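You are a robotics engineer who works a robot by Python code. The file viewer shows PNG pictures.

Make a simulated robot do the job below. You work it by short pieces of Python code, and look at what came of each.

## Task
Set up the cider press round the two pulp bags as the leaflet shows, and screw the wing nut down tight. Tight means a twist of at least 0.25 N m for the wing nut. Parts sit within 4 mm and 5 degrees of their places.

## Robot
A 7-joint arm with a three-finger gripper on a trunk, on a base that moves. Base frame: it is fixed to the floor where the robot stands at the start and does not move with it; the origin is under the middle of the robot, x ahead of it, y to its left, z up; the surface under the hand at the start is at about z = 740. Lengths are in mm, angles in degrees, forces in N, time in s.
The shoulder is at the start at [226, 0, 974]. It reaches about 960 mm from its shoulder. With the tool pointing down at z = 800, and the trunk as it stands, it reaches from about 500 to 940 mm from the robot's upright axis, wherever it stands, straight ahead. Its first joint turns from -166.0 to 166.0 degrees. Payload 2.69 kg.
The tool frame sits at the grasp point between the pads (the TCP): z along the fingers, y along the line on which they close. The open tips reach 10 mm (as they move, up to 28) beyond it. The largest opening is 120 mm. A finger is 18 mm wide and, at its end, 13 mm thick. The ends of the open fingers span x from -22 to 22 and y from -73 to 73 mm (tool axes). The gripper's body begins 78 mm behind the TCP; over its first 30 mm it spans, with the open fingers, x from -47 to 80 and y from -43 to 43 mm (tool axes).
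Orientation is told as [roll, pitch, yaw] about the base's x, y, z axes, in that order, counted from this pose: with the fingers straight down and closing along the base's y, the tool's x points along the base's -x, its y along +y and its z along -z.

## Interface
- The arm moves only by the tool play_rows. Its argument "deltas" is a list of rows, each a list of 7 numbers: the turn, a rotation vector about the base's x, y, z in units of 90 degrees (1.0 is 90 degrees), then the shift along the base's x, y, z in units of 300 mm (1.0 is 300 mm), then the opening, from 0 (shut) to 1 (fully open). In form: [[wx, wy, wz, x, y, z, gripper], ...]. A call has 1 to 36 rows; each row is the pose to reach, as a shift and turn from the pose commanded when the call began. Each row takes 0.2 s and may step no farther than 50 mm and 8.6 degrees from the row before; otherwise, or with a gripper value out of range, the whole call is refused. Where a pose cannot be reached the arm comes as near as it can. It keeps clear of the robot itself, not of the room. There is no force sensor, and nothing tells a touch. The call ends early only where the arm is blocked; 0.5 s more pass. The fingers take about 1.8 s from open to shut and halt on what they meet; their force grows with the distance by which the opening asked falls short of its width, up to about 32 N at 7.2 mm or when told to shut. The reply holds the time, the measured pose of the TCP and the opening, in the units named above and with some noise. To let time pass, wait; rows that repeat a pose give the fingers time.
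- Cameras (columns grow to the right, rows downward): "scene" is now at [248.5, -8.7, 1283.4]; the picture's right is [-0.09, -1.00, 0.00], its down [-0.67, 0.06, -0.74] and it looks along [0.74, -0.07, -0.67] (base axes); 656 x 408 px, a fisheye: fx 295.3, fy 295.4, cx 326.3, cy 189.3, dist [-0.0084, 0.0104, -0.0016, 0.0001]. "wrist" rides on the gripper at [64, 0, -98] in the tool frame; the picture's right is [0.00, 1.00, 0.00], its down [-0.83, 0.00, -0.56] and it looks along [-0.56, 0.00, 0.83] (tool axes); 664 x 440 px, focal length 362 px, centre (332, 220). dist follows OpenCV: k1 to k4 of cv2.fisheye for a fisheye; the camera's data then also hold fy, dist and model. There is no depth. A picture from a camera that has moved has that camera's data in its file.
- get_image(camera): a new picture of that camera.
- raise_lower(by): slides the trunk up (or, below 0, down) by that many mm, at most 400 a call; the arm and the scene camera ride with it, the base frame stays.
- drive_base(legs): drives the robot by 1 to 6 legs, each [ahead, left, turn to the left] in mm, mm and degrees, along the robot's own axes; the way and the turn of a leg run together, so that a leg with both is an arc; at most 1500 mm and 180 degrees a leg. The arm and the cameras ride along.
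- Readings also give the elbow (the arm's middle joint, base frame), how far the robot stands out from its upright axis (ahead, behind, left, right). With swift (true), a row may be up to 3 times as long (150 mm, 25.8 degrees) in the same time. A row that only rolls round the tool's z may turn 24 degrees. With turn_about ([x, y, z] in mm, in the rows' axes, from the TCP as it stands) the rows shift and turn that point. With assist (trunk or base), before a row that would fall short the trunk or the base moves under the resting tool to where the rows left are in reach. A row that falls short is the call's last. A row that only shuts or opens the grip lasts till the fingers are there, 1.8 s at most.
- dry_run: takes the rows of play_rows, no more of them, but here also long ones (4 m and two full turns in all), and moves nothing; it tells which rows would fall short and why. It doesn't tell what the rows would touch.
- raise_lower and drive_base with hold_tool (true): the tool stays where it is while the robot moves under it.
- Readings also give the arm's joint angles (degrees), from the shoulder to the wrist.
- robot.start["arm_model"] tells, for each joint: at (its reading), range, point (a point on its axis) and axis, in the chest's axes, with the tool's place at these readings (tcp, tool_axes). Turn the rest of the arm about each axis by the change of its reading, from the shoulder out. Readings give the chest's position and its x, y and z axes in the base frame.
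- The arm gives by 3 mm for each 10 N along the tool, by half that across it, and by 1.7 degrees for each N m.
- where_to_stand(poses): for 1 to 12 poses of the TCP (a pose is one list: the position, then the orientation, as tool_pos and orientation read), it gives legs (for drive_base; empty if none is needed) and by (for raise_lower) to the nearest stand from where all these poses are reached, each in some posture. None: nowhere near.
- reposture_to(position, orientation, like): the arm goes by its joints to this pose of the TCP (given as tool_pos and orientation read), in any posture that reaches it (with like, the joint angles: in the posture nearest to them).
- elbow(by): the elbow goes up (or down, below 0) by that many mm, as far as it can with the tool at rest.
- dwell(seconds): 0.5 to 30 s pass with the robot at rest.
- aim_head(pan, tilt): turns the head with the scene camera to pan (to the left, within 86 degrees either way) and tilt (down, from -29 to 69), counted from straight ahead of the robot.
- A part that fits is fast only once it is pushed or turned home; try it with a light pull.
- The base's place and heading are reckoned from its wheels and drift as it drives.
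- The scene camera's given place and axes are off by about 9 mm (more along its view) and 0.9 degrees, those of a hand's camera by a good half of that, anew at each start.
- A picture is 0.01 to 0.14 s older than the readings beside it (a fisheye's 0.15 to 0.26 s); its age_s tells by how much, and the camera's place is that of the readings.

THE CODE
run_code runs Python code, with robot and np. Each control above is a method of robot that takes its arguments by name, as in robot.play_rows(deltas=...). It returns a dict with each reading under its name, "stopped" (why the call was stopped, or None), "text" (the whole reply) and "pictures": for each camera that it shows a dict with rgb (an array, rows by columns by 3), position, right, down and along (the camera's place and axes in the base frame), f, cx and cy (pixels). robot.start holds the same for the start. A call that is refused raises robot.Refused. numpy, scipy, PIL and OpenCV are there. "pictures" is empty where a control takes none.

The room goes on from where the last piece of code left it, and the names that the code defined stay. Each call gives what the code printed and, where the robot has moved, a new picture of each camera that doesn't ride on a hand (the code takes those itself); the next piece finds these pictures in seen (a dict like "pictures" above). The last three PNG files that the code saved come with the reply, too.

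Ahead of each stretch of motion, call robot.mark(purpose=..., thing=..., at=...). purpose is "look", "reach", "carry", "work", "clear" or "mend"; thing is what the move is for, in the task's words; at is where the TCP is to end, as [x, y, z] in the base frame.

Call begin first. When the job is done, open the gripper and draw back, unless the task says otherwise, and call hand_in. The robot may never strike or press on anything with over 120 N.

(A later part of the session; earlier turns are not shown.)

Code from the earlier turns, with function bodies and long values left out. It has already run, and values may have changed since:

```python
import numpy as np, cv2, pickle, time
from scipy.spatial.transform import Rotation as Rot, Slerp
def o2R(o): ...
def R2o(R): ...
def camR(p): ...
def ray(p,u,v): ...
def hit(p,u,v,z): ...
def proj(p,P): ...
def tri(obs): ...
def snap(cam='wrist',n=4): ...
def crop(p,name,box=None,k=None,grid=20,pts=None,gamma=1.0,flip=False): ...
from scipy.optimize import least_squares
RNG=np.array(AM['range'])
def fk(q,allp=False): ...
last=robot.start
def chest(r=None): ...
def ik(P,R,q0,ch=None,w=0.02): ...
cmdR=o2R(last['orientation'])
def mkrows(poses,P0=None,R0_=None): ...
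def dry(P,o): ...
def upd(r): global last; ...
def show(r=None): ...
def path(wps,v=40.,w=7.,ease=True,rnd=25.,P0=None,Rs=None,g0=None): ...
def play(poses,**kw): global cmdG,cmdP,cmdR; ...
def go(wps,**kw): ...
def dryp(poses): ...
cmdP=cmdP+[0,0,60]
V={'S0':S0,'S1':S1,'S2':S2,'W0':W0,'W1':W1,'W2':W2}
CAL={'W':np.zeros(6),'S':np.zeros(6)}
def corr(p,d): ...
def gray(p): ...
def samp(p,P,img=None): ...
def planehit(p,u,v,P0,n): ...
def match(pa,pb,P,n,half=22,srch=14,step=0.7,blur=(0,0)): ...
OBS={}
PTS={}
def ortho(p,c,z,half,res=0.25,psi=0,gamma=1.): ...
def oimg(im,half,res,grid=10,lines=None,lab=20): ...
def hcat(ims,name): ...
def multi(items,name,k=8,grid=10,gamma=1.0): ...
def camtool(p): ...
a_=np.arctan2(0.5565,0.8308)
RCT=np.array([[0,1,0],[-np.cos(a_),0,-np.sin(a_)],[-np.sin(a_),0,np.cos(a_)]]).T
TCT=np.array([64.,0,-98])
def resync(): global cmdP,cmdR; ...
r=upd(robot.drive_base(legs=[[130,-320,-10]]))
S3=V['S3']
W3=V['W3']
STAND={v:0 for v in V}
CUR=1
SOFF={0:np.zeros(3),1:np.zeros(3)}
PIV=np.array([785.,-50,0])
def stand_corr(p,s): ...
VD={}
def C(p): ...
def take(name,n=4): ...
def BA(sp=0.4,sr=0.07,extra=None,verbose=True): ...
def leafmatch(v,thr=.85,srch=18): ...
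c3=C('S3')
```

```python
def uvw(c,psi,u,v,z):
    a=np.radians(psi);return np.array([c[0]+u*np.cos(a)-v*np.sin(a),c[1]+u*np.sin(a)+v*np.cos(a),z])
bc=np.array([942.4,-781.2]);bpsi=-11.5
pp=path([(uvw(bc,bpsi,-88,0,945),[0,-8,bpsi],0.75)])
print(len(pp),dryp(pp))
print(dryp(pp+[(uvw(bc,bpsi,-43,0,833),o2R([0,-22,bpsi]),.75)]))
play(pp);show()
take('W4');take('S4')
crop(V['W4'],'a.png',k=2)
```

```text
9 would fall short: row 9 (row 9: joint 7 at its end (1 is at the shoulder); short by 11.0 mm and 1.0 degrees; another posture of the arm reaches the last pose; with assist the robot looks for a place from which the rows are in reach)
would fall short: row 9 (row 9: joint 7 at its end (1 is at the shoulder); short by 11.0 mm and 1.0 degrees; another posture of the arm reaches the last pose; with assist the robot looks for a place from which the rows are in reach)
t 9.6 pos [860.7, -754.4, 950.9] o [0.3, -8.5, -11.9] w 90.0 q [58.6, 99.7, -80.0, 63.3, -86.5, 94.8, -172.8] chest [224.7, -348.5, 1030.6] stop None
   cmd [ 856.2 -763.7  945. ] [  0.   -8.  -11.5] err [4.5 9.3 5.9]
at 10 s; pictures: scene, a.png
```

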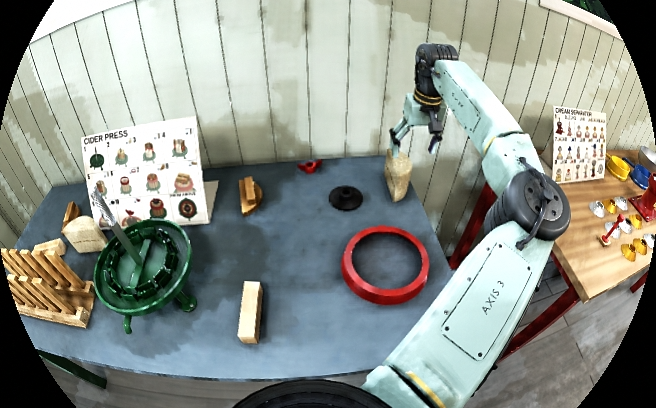

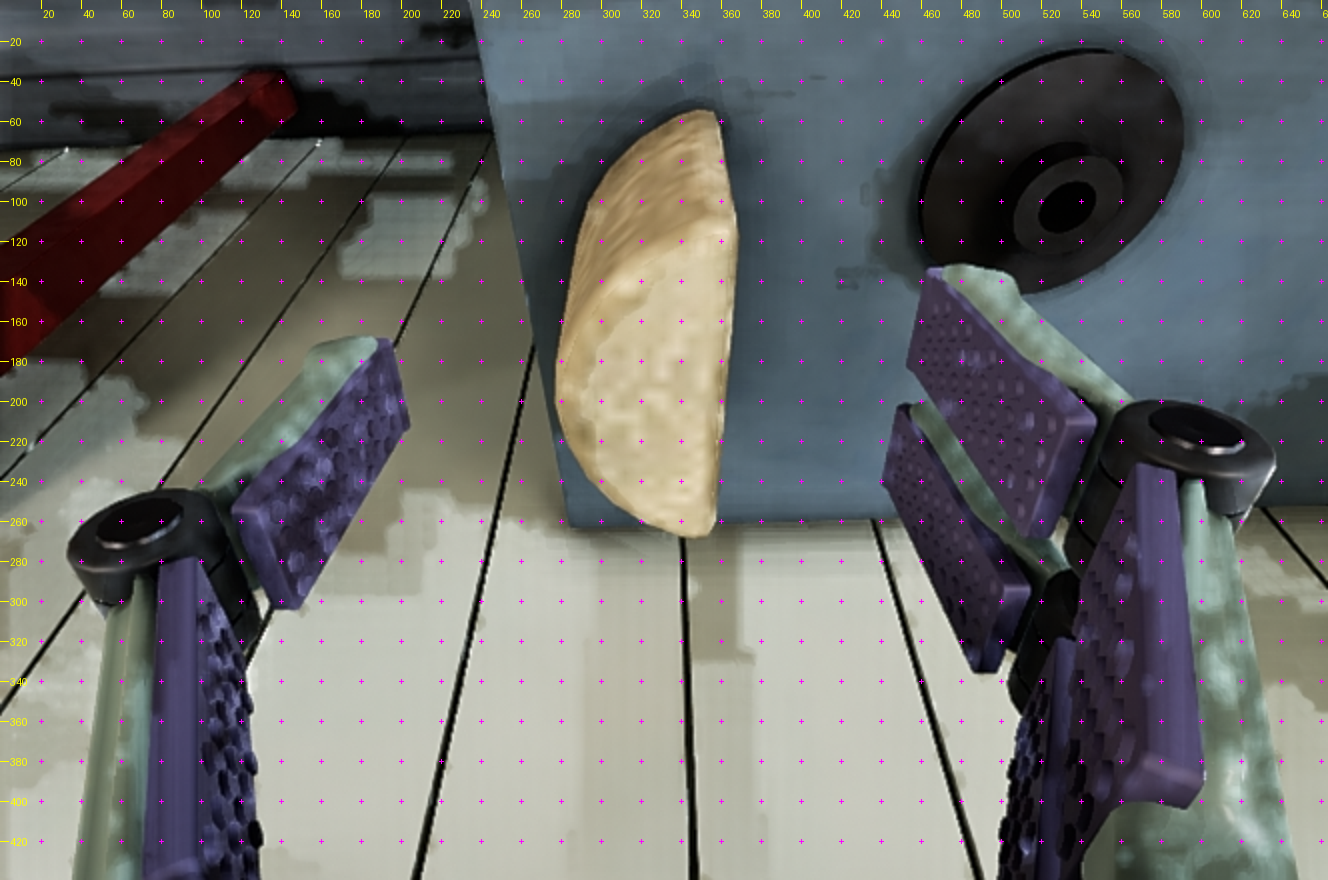

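```python
print(last['text'])
print(robot.dry_run(deltas=[[0,0,0,0,0,0,.75]])['text'])
P,R=camtool(V['W4']);print(P,R2o(R))
def family(P,R,q0,ch=None,q2s=range(70,125,6)):
    c,A=ch or chest();Pl=A.T@(np.array(P)-c);Rl=A.T@R;out=[]
    for q2 in q2s:
        def f(x):
            q=np.insert(x,1,q2);p,r=fk(q);return np.r_[p-Pl,Rot.from_matrix(r@Rl.T).as_rotvec()*300]
        s=least_squares(f,np.delete(q0,1));q=np.insert(s.x,1,q2)
        if s.cost<.5:
            el=A@fk(q,True)[2][3]+c;ok=np.all((q>=RNG[:,0])&(q<=RNG[:,1]));out.append((q,el,ok));print(q,'elbow',el,'OK' if ok else 'no')
    return out
_=family(uvw(bc,bpsi,-43,0,833),o2R([0,-22,bpsi]),np.array(last['joint angles']))
c4=C('W4')
hcat([oimg(ortho(c4,bc,z,(85,45),.2,bpsi),(85,45),.2) for z in(743,843)]+[oimg(ortho(C('S4'),bc,743,(85,45),.2,bpsi),(85,45),.2)],'a.png')
```

```text
clock: 9.6
tool_pos: [860.7, -754.4, 950.9]
orientation: [0.3, -8.5, -11.9]
width: 90.0
joint angles: [58.6, 99.7, -80.0, 63.3, -86.5, 94.8, -172.8]
elbow: [483.5, -686.2, 1098.9]
out of reach, approached as far as the arm can: row 9 (row 9: joint 7 at its end (1 is at the shoulder); short by 10.0 mm and 1.0 degrees)
joints allow a turn about the tool's z of: [340.0, 0.0]
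trunk travel left (down, up): [-610.0, 3.0]
robot x, y, heading: [100.4, -325.3, -10.3]
stands out: [860.0, 306.0, 306.0, 355.0]
chest position: [224.7, -348.5, 1030.6]
chest axes: [[0.9829, -0.1842, 0.0002], [0.1842, 0.9829, -0.0001], [-0.0001, 0.0001, 1.0]]
head pan, tilt: [-5.4, 42.2]
every row is in reach
[ 859.4 -755.3  951.6] [  0.2  -8.4 -11.6]
[  56.4   70.   -55.5   71.4 -123.5   91.3 -177.6] elbow [ 484.3 -673.5  926.3] no
[  59.9   76.   -66.1   71.4 -114.    85.3 -174.3] elbow [ 470.8 -688.9  957.5] no
[  62.1   82.   -75.4   71.3 -105.5   79.3 -172.1] elbow [ 461.9 -698.4  989.4] no
[  63.2   88.   -84.    71.3  -97.2   73.3 -170.9] elbow [ 457.1 -702.8 1021.9] OK
[  63.4   94.   -92.4   71.3  -89.    67.3 -170.5] elbow [ 455.9 -702.5 1054.4] OK
[  62.7  100.  -100.9   71.3  -80.3   61.3 -171.2] elbow [ 458.4 -697.7 1086.7] OK
[  61.   106.  -109.9   71.3  -70.6   55.3 -173. ] elbow [ 464.8 -688.  1118.4] no
[  58.   112.  -120.2   71.3  -59.2   49.3 -176.5] elbow [ 475.4 -672.8 1149.2] no
[  53.1  118.  -132.6   71.3  -44.4   43.4 -182.9] elbow [ 491.8 -650.6 1178.7] no
[  44.3  124.  -150.7   71.3  -21.4   38.1 -195.3] elbow [ 518.5 -615.2 1206.6] no
at 10 s; pictures: scene, a.png
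```

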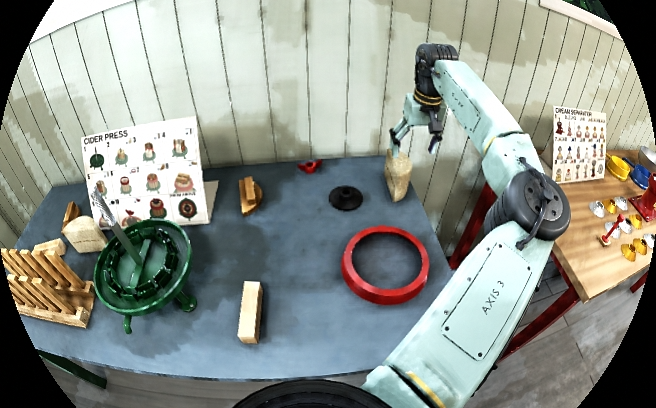

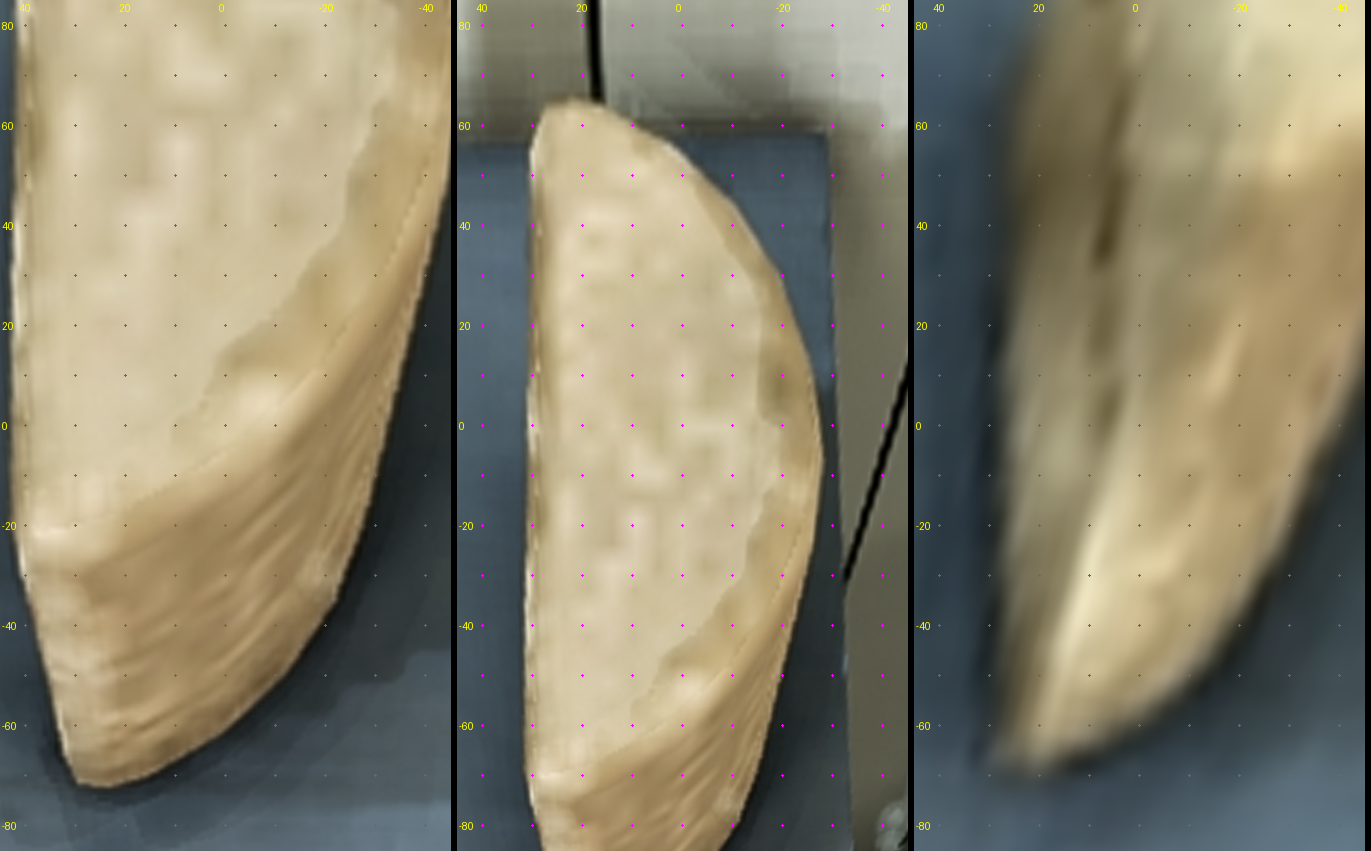

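```python
def padres(X,w):
    # the pads' mid-plane is seen at column 325 at a depth of 134 mm
    return np.array([(w[0]+134*np.radians(w[4])-2.5)/0.25])
_=BA(extra=padres,verbose=False);print(CAL)
_play=play
def play(poses,check=True,**kw):
    if check:
        t=dryp(poses)
        if 'every row is in reach' not in t: raise RuntimeError('dry run: '+t)
    r=_play(poses,**kw)
    if 'out of reach' in r['text']:
        print(r['text']); resync(); raise RuntimeError('short')
    return r
def hold(g,n=1): return [(cmdP.copy(),cmdR.copy(),g)]*n
def now():
    p=robot.get_image(camera='wrist')['pictures']['wrist'];return camtool(p)
def show(r=None):
    r=r or last;P,R=now()
    print('t',r['clock'],'w',r['width'],'q',r['joint angles'],'chest z',r['chest position'][2],'stop',r['stopped'])
    print('   cmd',cmdP,R2o(cmdR),'| cam-cmd',P-cmdP,np.round(np.degrees(Rot.from_matrix(R@cmdR.T).as_rotvec()),2).tolist(),'| read-cmd',np.array(r['tool_pos'])-cmdP)
resync()
G=uvw(bc,bpsi,-46.5,5.5,833)
pp=path([(uvw(bc,bpsi,-58,5.5,875),[0,-22,-13.2],.72),(G,[0,-22,-13.2],.72)],v=30)
print(len(pp),dryp(pp))
play(pp);show()
take('W5');crop(V['W5'],'a.png',k=2)
```

```text
{'W': array([ 2.5, -1. , -0.7,  0.2, -0. ,  0. ]), 'S': array([ 2.4, -0.6,  2. ,  0.5, -0.1,  0.2])}
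6 every row is in reach
t 11.1 w 86.7 q [63.6, 87.2, -83.8, 73.6, -99.4, 73.7, -167.0] chest z 1032.6 stop None
   cmd [ 897.9 -766.5  833. ] [ -0.  -22.  -13.2] | cam-cmd [-0.6 -1.2 -2.4] [-0.16, 0.0, -0.06] | read-cmd [-0.4  0.6 -3.4]
at 11 s; pictures: scene, a.png
```

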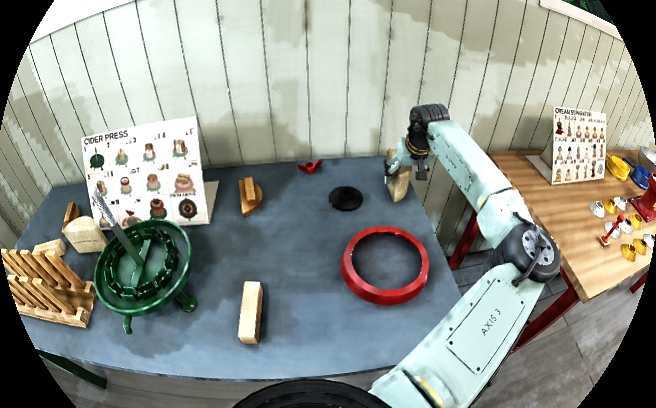

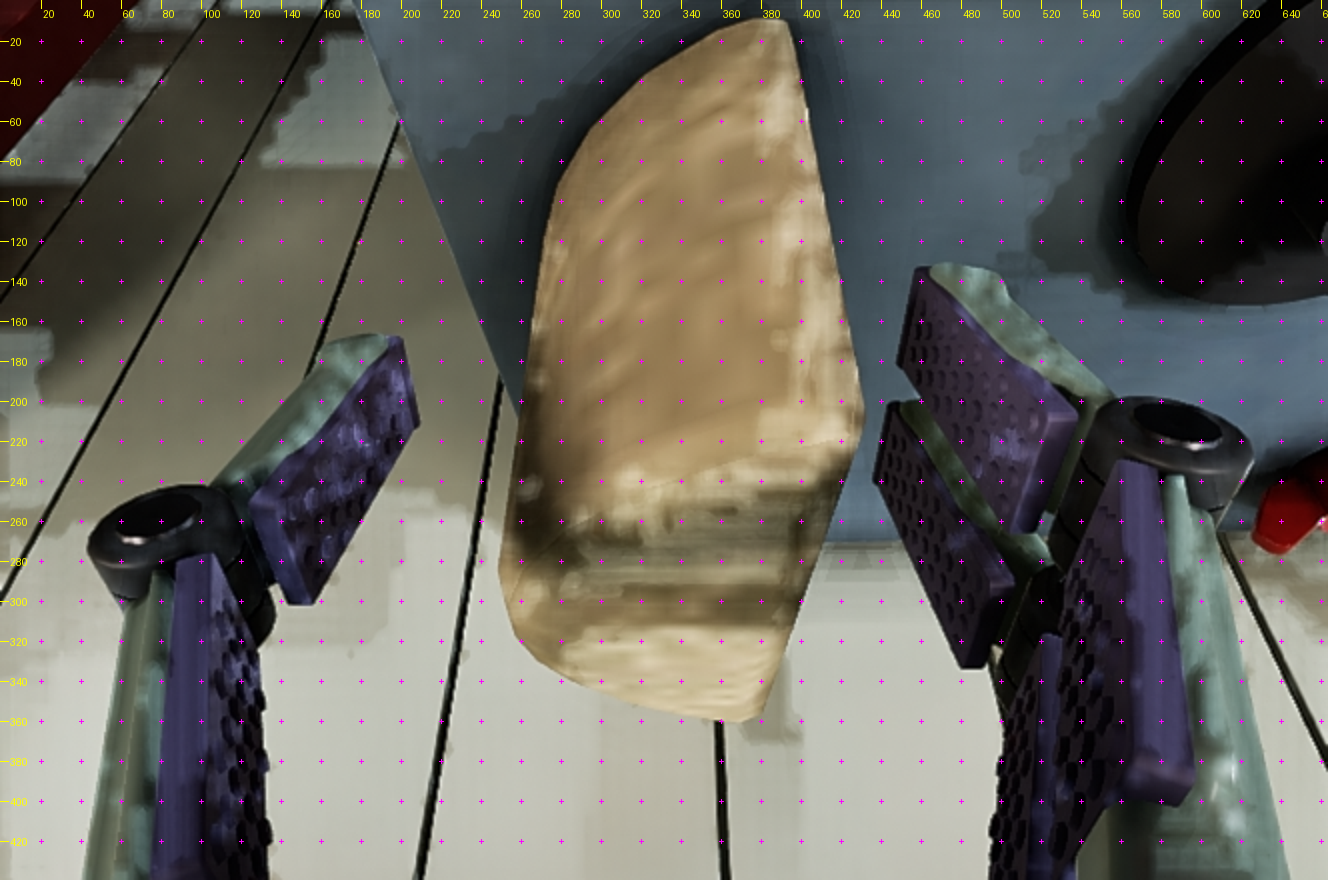

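```python
r=play(hold(0.0));show()
take('W6')
hcat([oimg(ortho(C(v),bc,z,(85,45),.28,bpsi),(85,45),.28) for v in('W5','W6') for z in(743,843)],'b.png')
crop(V['W6'],'a.png',k=2)
```

```text
t 12.5 w 54.1 q [63.7, 87.2, -83.8, 73.8, -99.3, 73.7, -166.9] chest z 1032.6 stop None
   cmd [ 897.9 -766.5  833. ] [ -0.  -22.  -13.2] | cam-cmd [ 0.5  1.  -2.7] [-0.09, 0.01, 0.04] | read-cmd [ 0.1  1.1 -3. ]
at 13 s; pictures: scene, b.png, a.png
```

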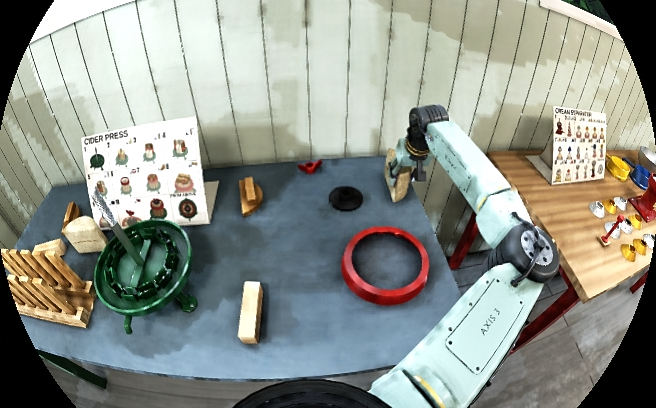

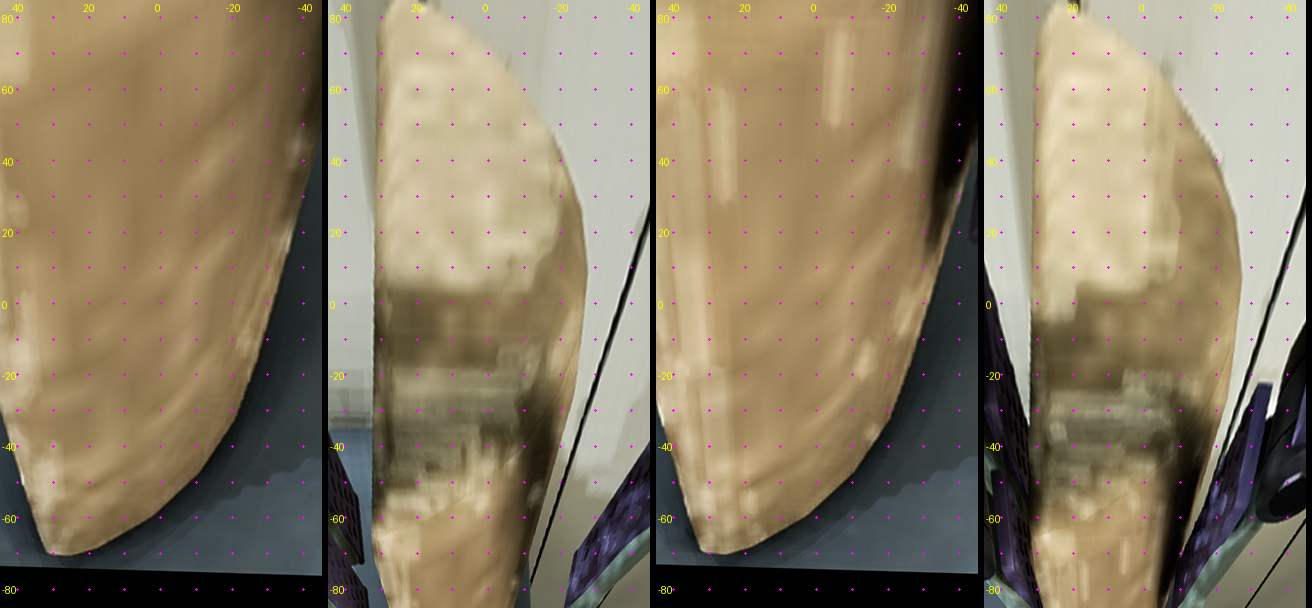

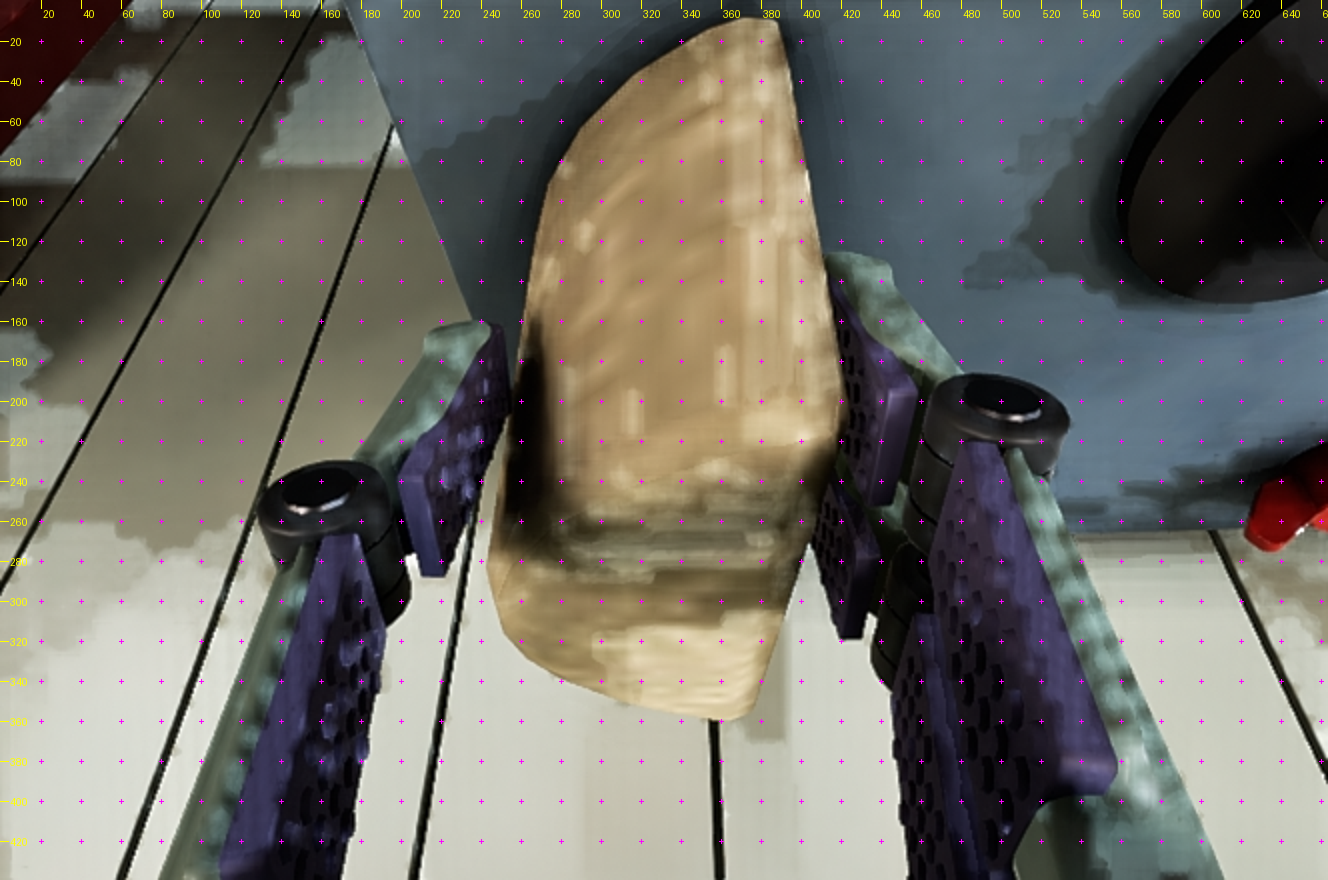

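```python
def Tm(P,R): T=np.eye(4);T[:3,:3]=R;T[:3,3]=P;return T
def Rz(a): return Rot.from_euler('z',a,degrees=True).as_matrix()
# bag frame: origin at the middle of the flat face's bottom edge, x along the chord, y out of the flat face
Tbag=Tm(uvw(bc,bpsi,-5,31.8,743),Rz(-12.0))
Tg=np.linalg.inv(Tm(*camtool(V['W6'])))@Tbag
PC=np.array([783.,-44.]);PSI=-10.2
robot.mark(purpose='carry',thing='right pulp bag',at=uvw(PC,PSI,-41,-40,895).tolist())
pp=path([(cmdP+[-5,5,70],None,0),(cmdP+[-60,150,140],None,0),(uvw(PC,PSI,-85,-150,1010),[0,-22,-11.4],0)],v=42,rnd=45)
print(len(pp),dryp(pp));play(pp);show()
take('W7');take('S7');crop(V['W7'],'a.png',k=2)
```

```text
19 every row is in reach
t 16.8 w 54.1 q [23.2, 114.8, -67.6, 126.2, -77.9, 99.1, -72.2] chest z 1032.8 stop None
   cmd [ 672.8 -176.6 1010. ] [ -0.  -22.  -11.4] | cam-cmd [ 0.  -1.3 -1. ] [-0.17, 0.14, -0.3] | read-cmd [ 1.4 -1.6 -2.9]
at 17 s; pictures: scene, a.png
```

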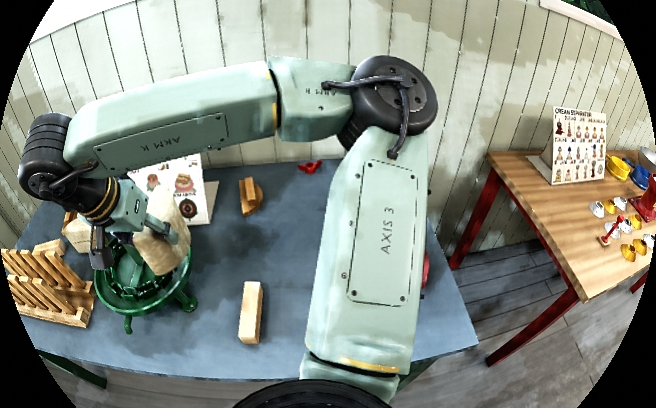

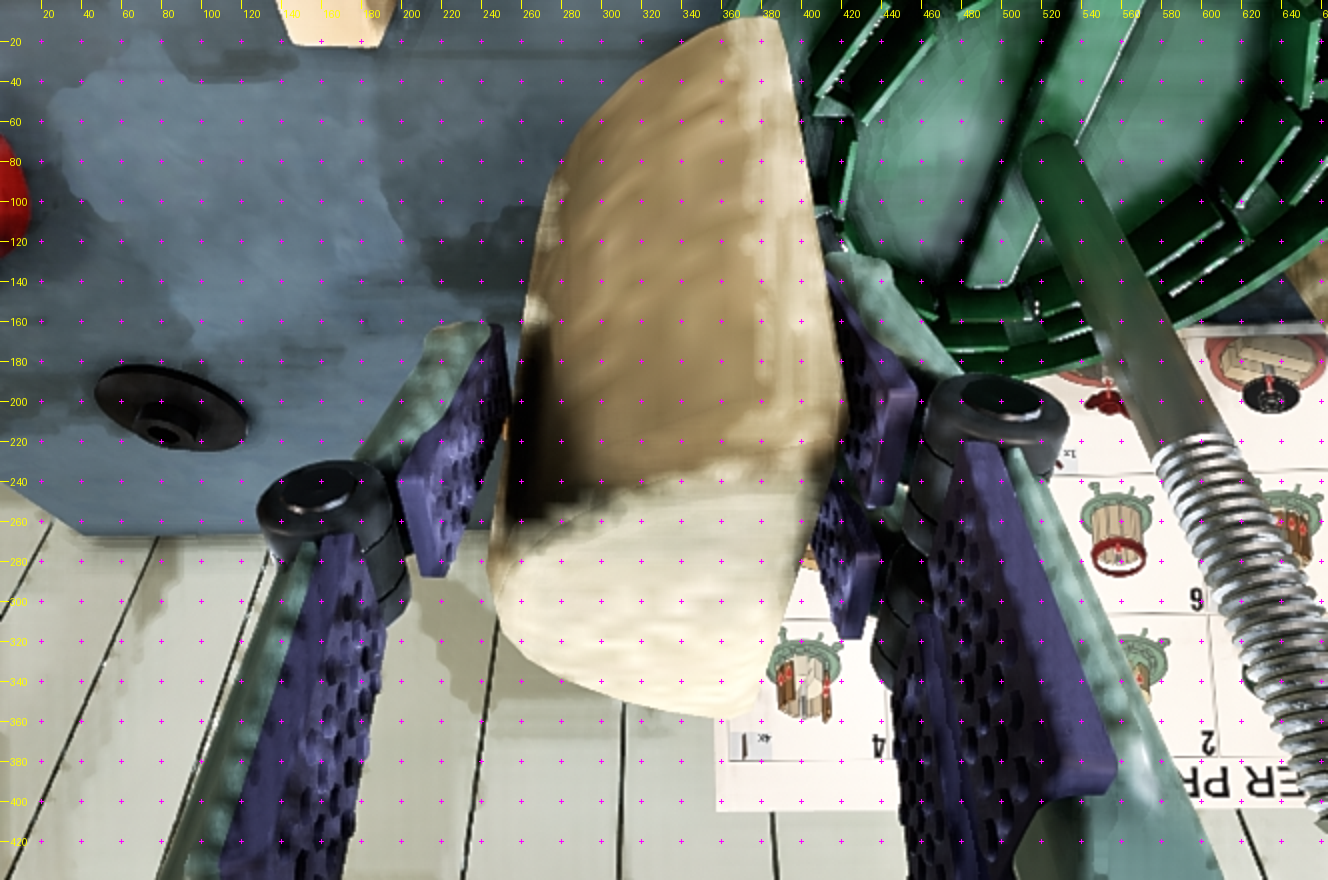

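```python
leafmatch('W7',thr=.88,srch=10)
multi([(V['W7'],(125,0,205,35),None,7),(V['W7'],(40,175,130,230),None,7)],'a.png',gamma=.6)
crop(V['W7'],'b.png',(400,0,664,190),k=5,grid=10,gamma=.6)
multi([(V['W4'],(450,15,600,150),None,5),(V['S4'],(320,178,370,216),None,14)],'c.png',gamma=.5)
```

```text
W7 4 leaflet matches
at 17 s; pictures: a.png, b.png, c.png
```

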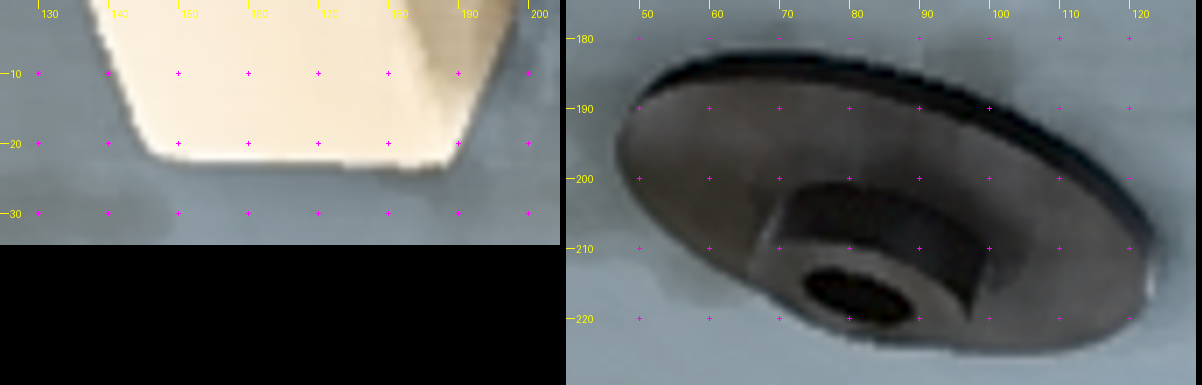

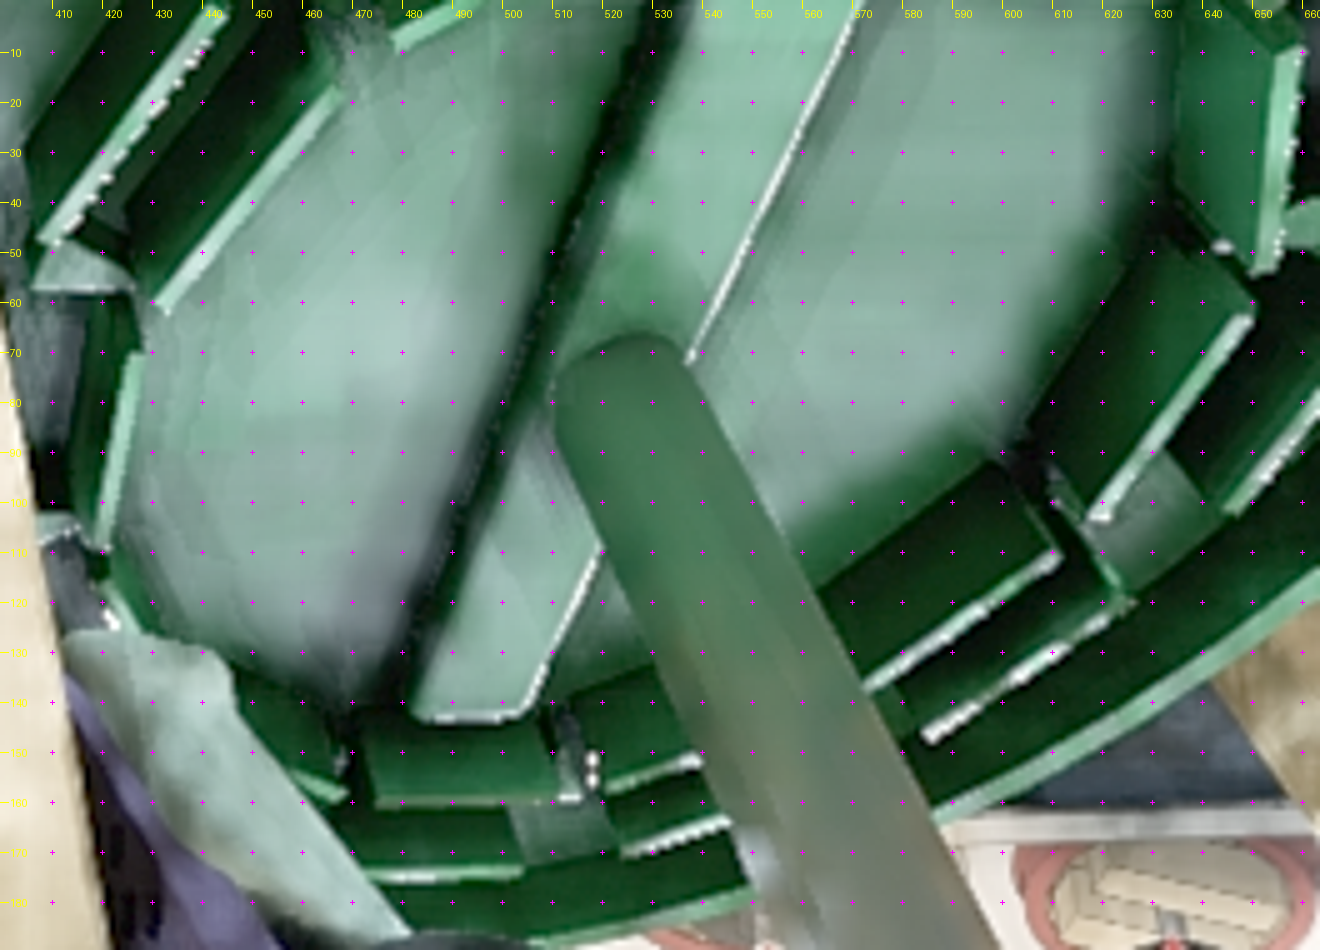

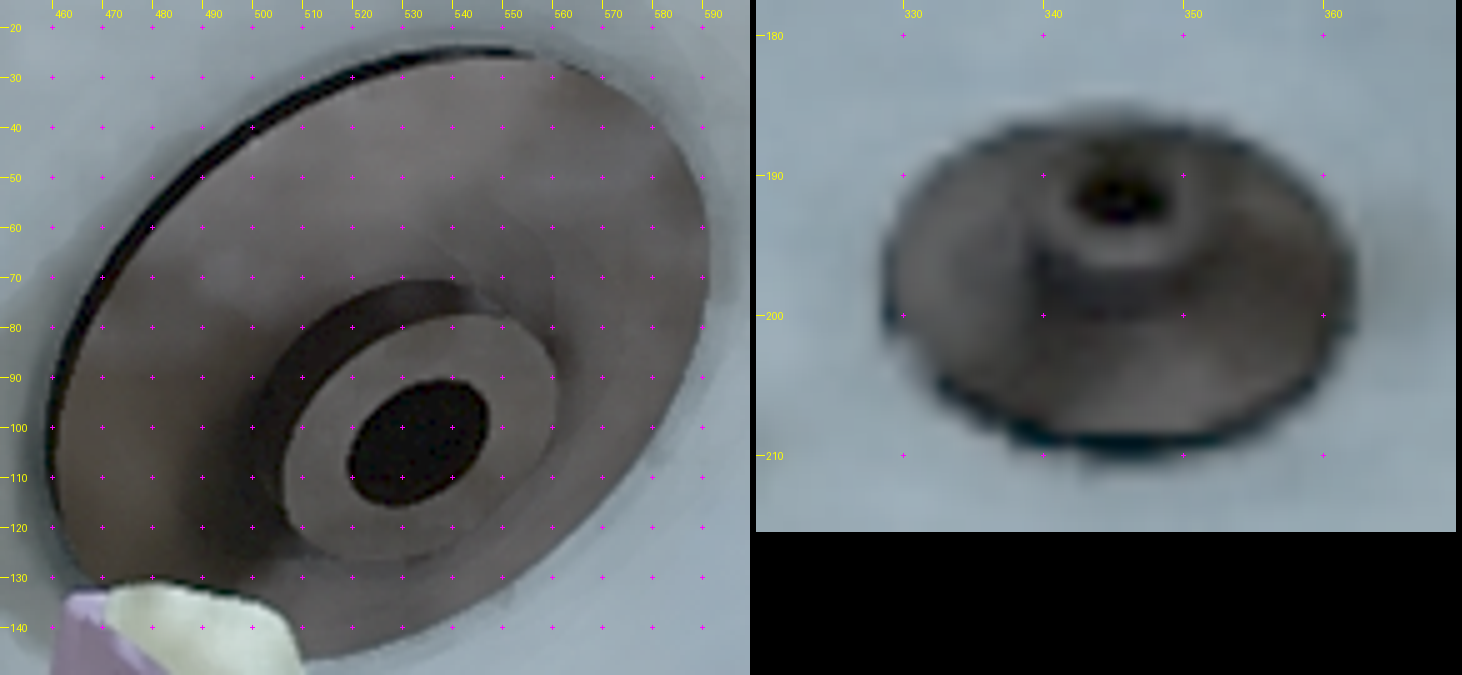

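```python
OBS['bFR']['W7']=(145.2,22.4);OBS['bFL']['W7']=(189.3,23.8)
OBS['wash']=dict(W4=(533.1,103.2),W7=(81.2,217),S3=(345.5,191.4),S4=(345.5,191.4))
MOB={'W7':dict(i0a=(474.7,159.8),i0b=(516,159),o0b=(504,174),i1a=(520.8,157.8),o1a=(524,170),i2b=(611.5,110.5),o2a=(584.5,147.3),o2b=(625,120.3),i3a=(618.5,104),i3b=(649,62.7),o3a=(645,102),i4a=(652.5,54),i4b=(657.5,9),i11b=(468.5,158.7),i9a=(427,70),i9b=(420,109.5),i8a=(466.5,17.5),i8b=(431.7,62),o8a=(444,1.5),o8b=(408.5,48),i7b=(478.5,8.3)),
'W1':dict(i6b=(414.5,254),i6a=(443.8,257.6),o6b=(419.7,239.8),o6a=(450.5,243.5),i7a=(409,254.3),i7b=(379.5,263),o7a=(404.3,240.5),o7b=(375,249.7),i8a=(374.5,265.5),i8b=(354,282),o8a=(361.5,256.5),o8b=(341,274.5),i9a=(351.5,285.5),i9b=(346,305.5),o9a=(335,283.5),o9b=(329.8,304.5),i10a=(346.3,308.5),i10b=(355,326.5),o10a=(331.5,313),o10b=(341,331),i11a=(357,329.5),i11b=(377,340.5),o11a=(347.5,337.5),o11b=(366.5,347),i0a=(381,341.5),o0a=(377.5,351),o0b=(401.5,353.3),i2a=(438.8,336.7),i2b=(460.5,323.7),o2a=(449.5,342.5),o2b=(469.5,330.8),i3a=(463.8,321.7),i3b=(474.5,301),o3a=(478,321),o3b=(489,303),i4a=(474.5,297.5),o4a=(491.3,293.5),o4b=(487.8,273.5),i5a=(468.5,274.7),i5b=(448.7,259.3),o5a=(482,263),o5b=(463,249))}
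PM=np.array([783.,-44,-10.2,830,80,101,17.5])  # cx cy psi z_wall r_in r_out half-length
def mpt(m,key):
    k=int(key[1:-1]);return uvw(m[:2],m[2]+30*k,m[4] if key[0]=='i' else m[5],m[6]*(1 if key[-1]=='b' else -1),m[3])
def BA(sp=0.5,sr=0.08,verbose=True,skip=()):
    global PM
    names=[n for n in OBS if len(OBS[n])>1]
    vs=sorted({v for n in names for v in OBS[n]}|set(MOB));st=[s for s in SOFF if s!=CUR]
    X0=np.array([tri([(C(v),*uv) for v,uv in OBS[n].items()])[0] for n in names])
    idx={v:[i for i,n in enumerate(names) if v in OBS[n]] for v in vs};uv={v:np.array([OBS[names[i]][v] for i in idx[v]],float).reshape(-1,2) for v in vs}
    mk={v:np.array([(k[0]=='i',int(k[1:-1]),1 if k[-1]=='b' else -1) for k in MOB[v]],float) for v in MOB};muv={v:np.array(list(MOB[v].values()),float) for v in MOB}
    def mp(m,K):
        a=np.radians(m[2]+30*K[:,1]);r=np.where(K[:,0]>0,m[4],m[5]);t=K[:,2]*m[6]
        return np.c_[m[0]+r*np.cos(a)-t*np.sin(a),m[1]+r*np.sin(a)+t*np.cos(a),np.full(len(a),m[3])]
    nv=len(vs);o1=12+6*nv;o2=o1+3*len(st);o3=o2+7
    def f(x):
        X=x[o3:].reshape(-1,3);r=[x[:3]/3,x[3:6]/.4,x[6:9]/6,x[9:12]/.7,(x[o1:o2].reshape(-1,3)/[15,15,1.5]).ravel(),padres(None,x[:6])]
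        so={s:x[o1+3*i:o1+3*i+3] for i,s in enumerate(st)};so[CUR]=np.zeros(3)
        for k,v in enumerate(vs):
            d=x[12+6*k:18+6*k];p=stand_corr(corr(V[v],(x[:6] if v[0]=='W' else x[6:12])+d),so[STAND[v]])
            r+=[((proj(p,X[idx[v]].reshape(-1,3))-uv[v])/.35).ravel(),d[:3]/sp,d[3:]/sr]
            if v in MOB: r.append(((proj(p,mp(x[o2:o3],mk[v]))-muv[v])/.5).ravel())
        return np.concatenate(r)
    s=least_squares(f,np.r_[CAL['W'],CAL['S'],np.ravel([VD.get(v,np.zeros(6)) for v in vs]),np.ravel([SOFF[k] for k in st]),PM,X0.ravel()],loss='soft_l1',f_scale=1.5,x_scale='jac',max_nfev=20)
    sd=np.sqrt(np.diag(np.linalg.pinv(s.jac.T@s.jac)))
    CAL['W']=s.x[:6];CAL['S']=s.x[6:12];PTS.update(dict(zip(names,s.x[o3:].reshape(-1,3))));SOFF[CUR]=np.zeros(3);PM=s.x[o2:o3]
    for i,k in enumerate(st):SOFF[k]=s.x[o1+3*i:o1+3*i+3]
    for k,v in enumerate(vs):VD[v]=s.x[12+6*k:18+6*k]
    R2=lambda a:np.round(a,2).tolist()
    print('W',R2(s.x[:6]),R2(sd[:6]));print('S',R2(s.x[6:12]),R2(sd[6:12]));print({k:R2(v) for k,v in SOFF.items()},R2(sd[o1:o2]));print('PM',R2(PM),R2(sd[o2:o3]))
    if verbose:
        for k,v in enumerate(vs):
            t=''
            if idx[v]:
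                e=proj(C(v),np.array([PTS[names[i]] for i in idx[v]]))-uv[v];t+=' n%d rms %.2f max %.2f %s'%(len(e),np.sqrt((e**2).mean()),abs(e).max(),names[idx[v][abs(e).max(1).argmax()]])
            if v in MOB:
                e=proj(C(v),mp(PM,mk[v]))-muv[v];t+=' | model rms %.2f max %.2f %s'%(np.sqrt((e**2).mean()),abs(e).max(),list(MOB[v])[abs(e).max(1).argmax()])
            print(v,t,R2(VD[v]))
    return s
_=BA()
print({n:PTS[n] for n in('wash','bBR','bBL','bFR','bFL')})
def walls(m): return [np.array([mpt(m,'%s%da'%(s,k)),mpt(m,'%s%db'%(s,k))]) for s in 'io' for k in range(12)]
def circ(c,r,z,n=48): a=np.linspace(0,2*np.pi,n);return np.c_[c[0]+r*np.cos(a),c[1]+r*np.sin(a),np.full(n,z)]
crop(S3,'a.png',(80,180,215,345),k=6,grid=0,gamma=.7,pts=[proj(C('S3'),w) for w in walls(PM)]+[proj(C('S3'),[[PM[0],PM[1],z] for z in range(820,1051,23)])])
hcat([oimg(ortho(C('W7'),PM[:2],z,(110,75),.25,PM[2],.6),(110,75),.25) for z in(PM[3]-13,PM[3]-25)],'b.png')
```

```text
W [2.32, -2.37, -1.69, 0.26, 0.07, 0.04] [0.38, 1.93, 1.94, 0.11, 0.13, 0.08]
S [5.0, 1.39, 1.3, 0.48, -0.28, 0.08] [1.63, 2.72, 1.85, 0.16, 0.13, 0.09]
{0: [-1.21, 5.26, 0.11], 1: [0.0, 0.0, 0.0]} [0.95, 0.88, 0.09]
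PM [772.15, -45.49, -9.5, 836.44, 77.93, 98.12, 17.37] [2.24, 1.0, 0.12, 2.98, 0.41, 0.49, 0.12]
S0  n26 rms 0.23 max 0.87 bBR [-0.09, 0.02, 0.02, 0.02, 0.01, 0.03]
S1  n26 rms 0.21 max 0.86 bNL [0.05, -0.25, 0.05, 0.09, 0.01, -0.03]
S2  n25 rms 0.10 max 0.30 pFR [-0.01, -0.01, 0.01, -0.0, 0.01, 0.0]
S3  n33 rms 0.24 max 0.87 bFL [0.09, 0.11, -0.07, -0.04, -0.03, -0.0]
S4  n1 rms 0.13 max 0.18 wash [0.0, 0.12, -0.0, -0.05, 0.0, 0.0]
W0  n15 rms 0.19 max 0.42 pFR [-0.57, 0.18, -0.09, -0.01, -0.06, 0.0]
W1  n18 rms 0.13 max 0.31 pNL | model rms 0.46 max 1.69 i3a [0.3, -0.11, -0.13, 0.03, 0.07, -0.02]
W2  n27 rms 0.08 max 0.29 pNL [0.15, 0.07, -0.23, 0.02, 0.0, 0.02]
W4  n1 rms 0.01 max 0.01 wash [0.02, 0.0, -0.01, 0.0, 0.0, 0.0]
W7  n7 rms 0.16 max 0.38 wash | model rms 0.76 max 3.76 i0b [0.04, -0.2, 0.48, -0.03, -0.01, 0.0]
{'wash': array([ 931. , -606.7,  769.5]), 'bBR': array([ 564.6, -298. ,  744.7]), 'bBL': array([ 570.7, -265.5,  747.6]), 'bFR': array([ 690.3, -328.6,  786.8]), 'bFL': array([ 697.8, -294.9,  787.4])}
at 17 s; pictures: a.png, b.png
```

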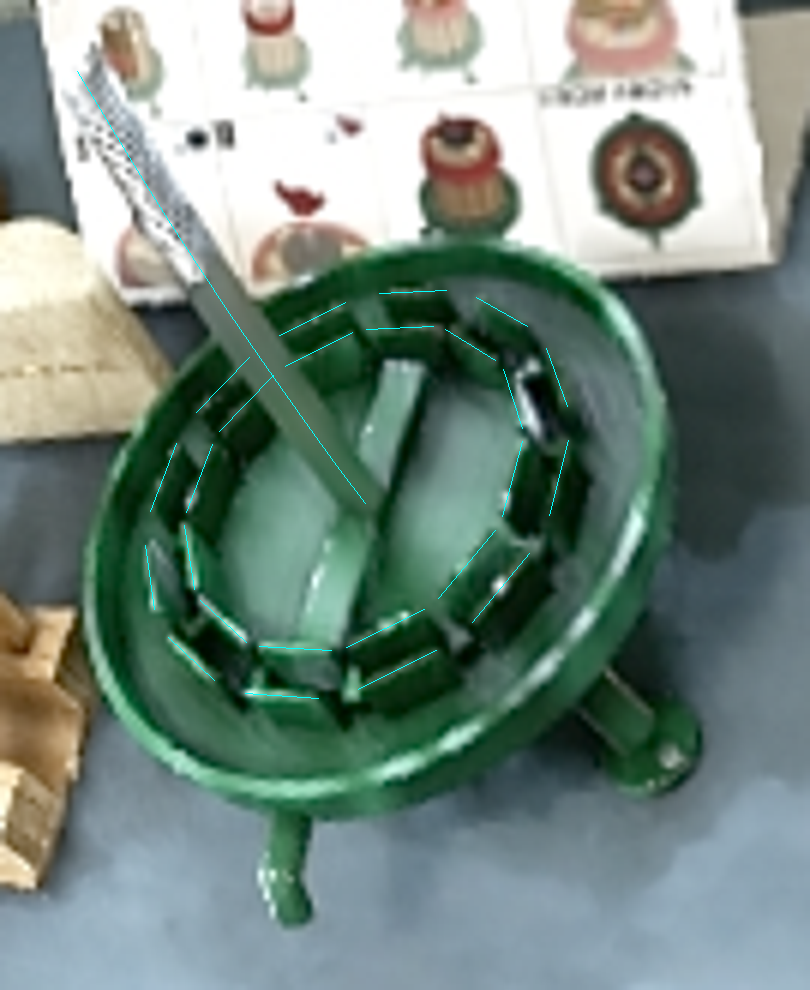

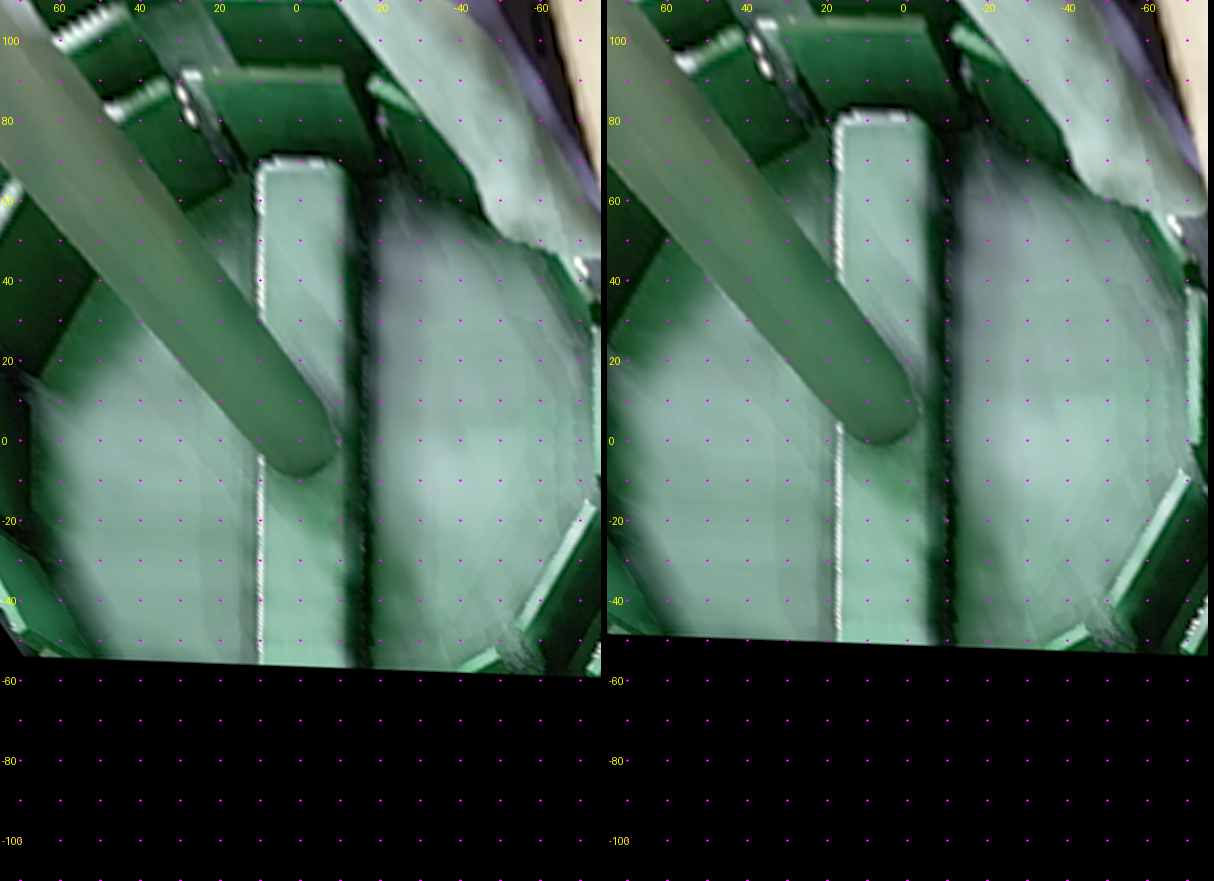

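```python
del MOB['W7']['i0b']
def pw(u,v,z): return uvw(PM[:2],PM[2],u,v,z)
def pl(P): d=Rz(-PM[2])@(np.array(P)-[PM[0],PM[1],0]);return d
def toolfor(Tobj,Tg): T=Tobj@np.linalg.inv(Tg);return T[:3,3],T[:3,:3]
# re-measure the bag in the hand with the present calibration
hcat([oimg(ortho(C('W6'),bc,z,(85,45),.2,bpsi),(85,45),.2) for z in(745,851)]+[oimg(ortho(C('W4'),bc,851,(85,45),.2,bpsi),(85,45),.2)],'b.png')
P,R=toolfor(Tm(pw(-3,-16,848),Rz(PM[2])),Tg);print(pl(P),R2o(R))
pp=path([(P+Rz(PM[2])@[-8,-20,25],R,0),(P,R,0)],v=35)
play(pp);show()
take('W8');take('S8');crop(V['W8'],'a.png',k=2,gamma=.7,pts=[proj(C('W8'),w) for w in walls(PM)])
```

```text
[-44.  -41.6 935.3] [ -0.1 -22.  -10.6]
t 18.5 w 54.1 q [4.9, 112.0, -86.0, 113.8, -89.3, 92.3, -70.4] chest z 1032.8 stop None
   cmd [721.9 -79.3 935.3] [ -0.1 -22.  -10.6] | cam-cmd [ 0.6 -0.3 -3.1] [-0.14, -0.31, -0.14] | read-cmd [ 0.7  1.5 -1.7]
at 19 s; pictures: scene, b.png, a.png
```

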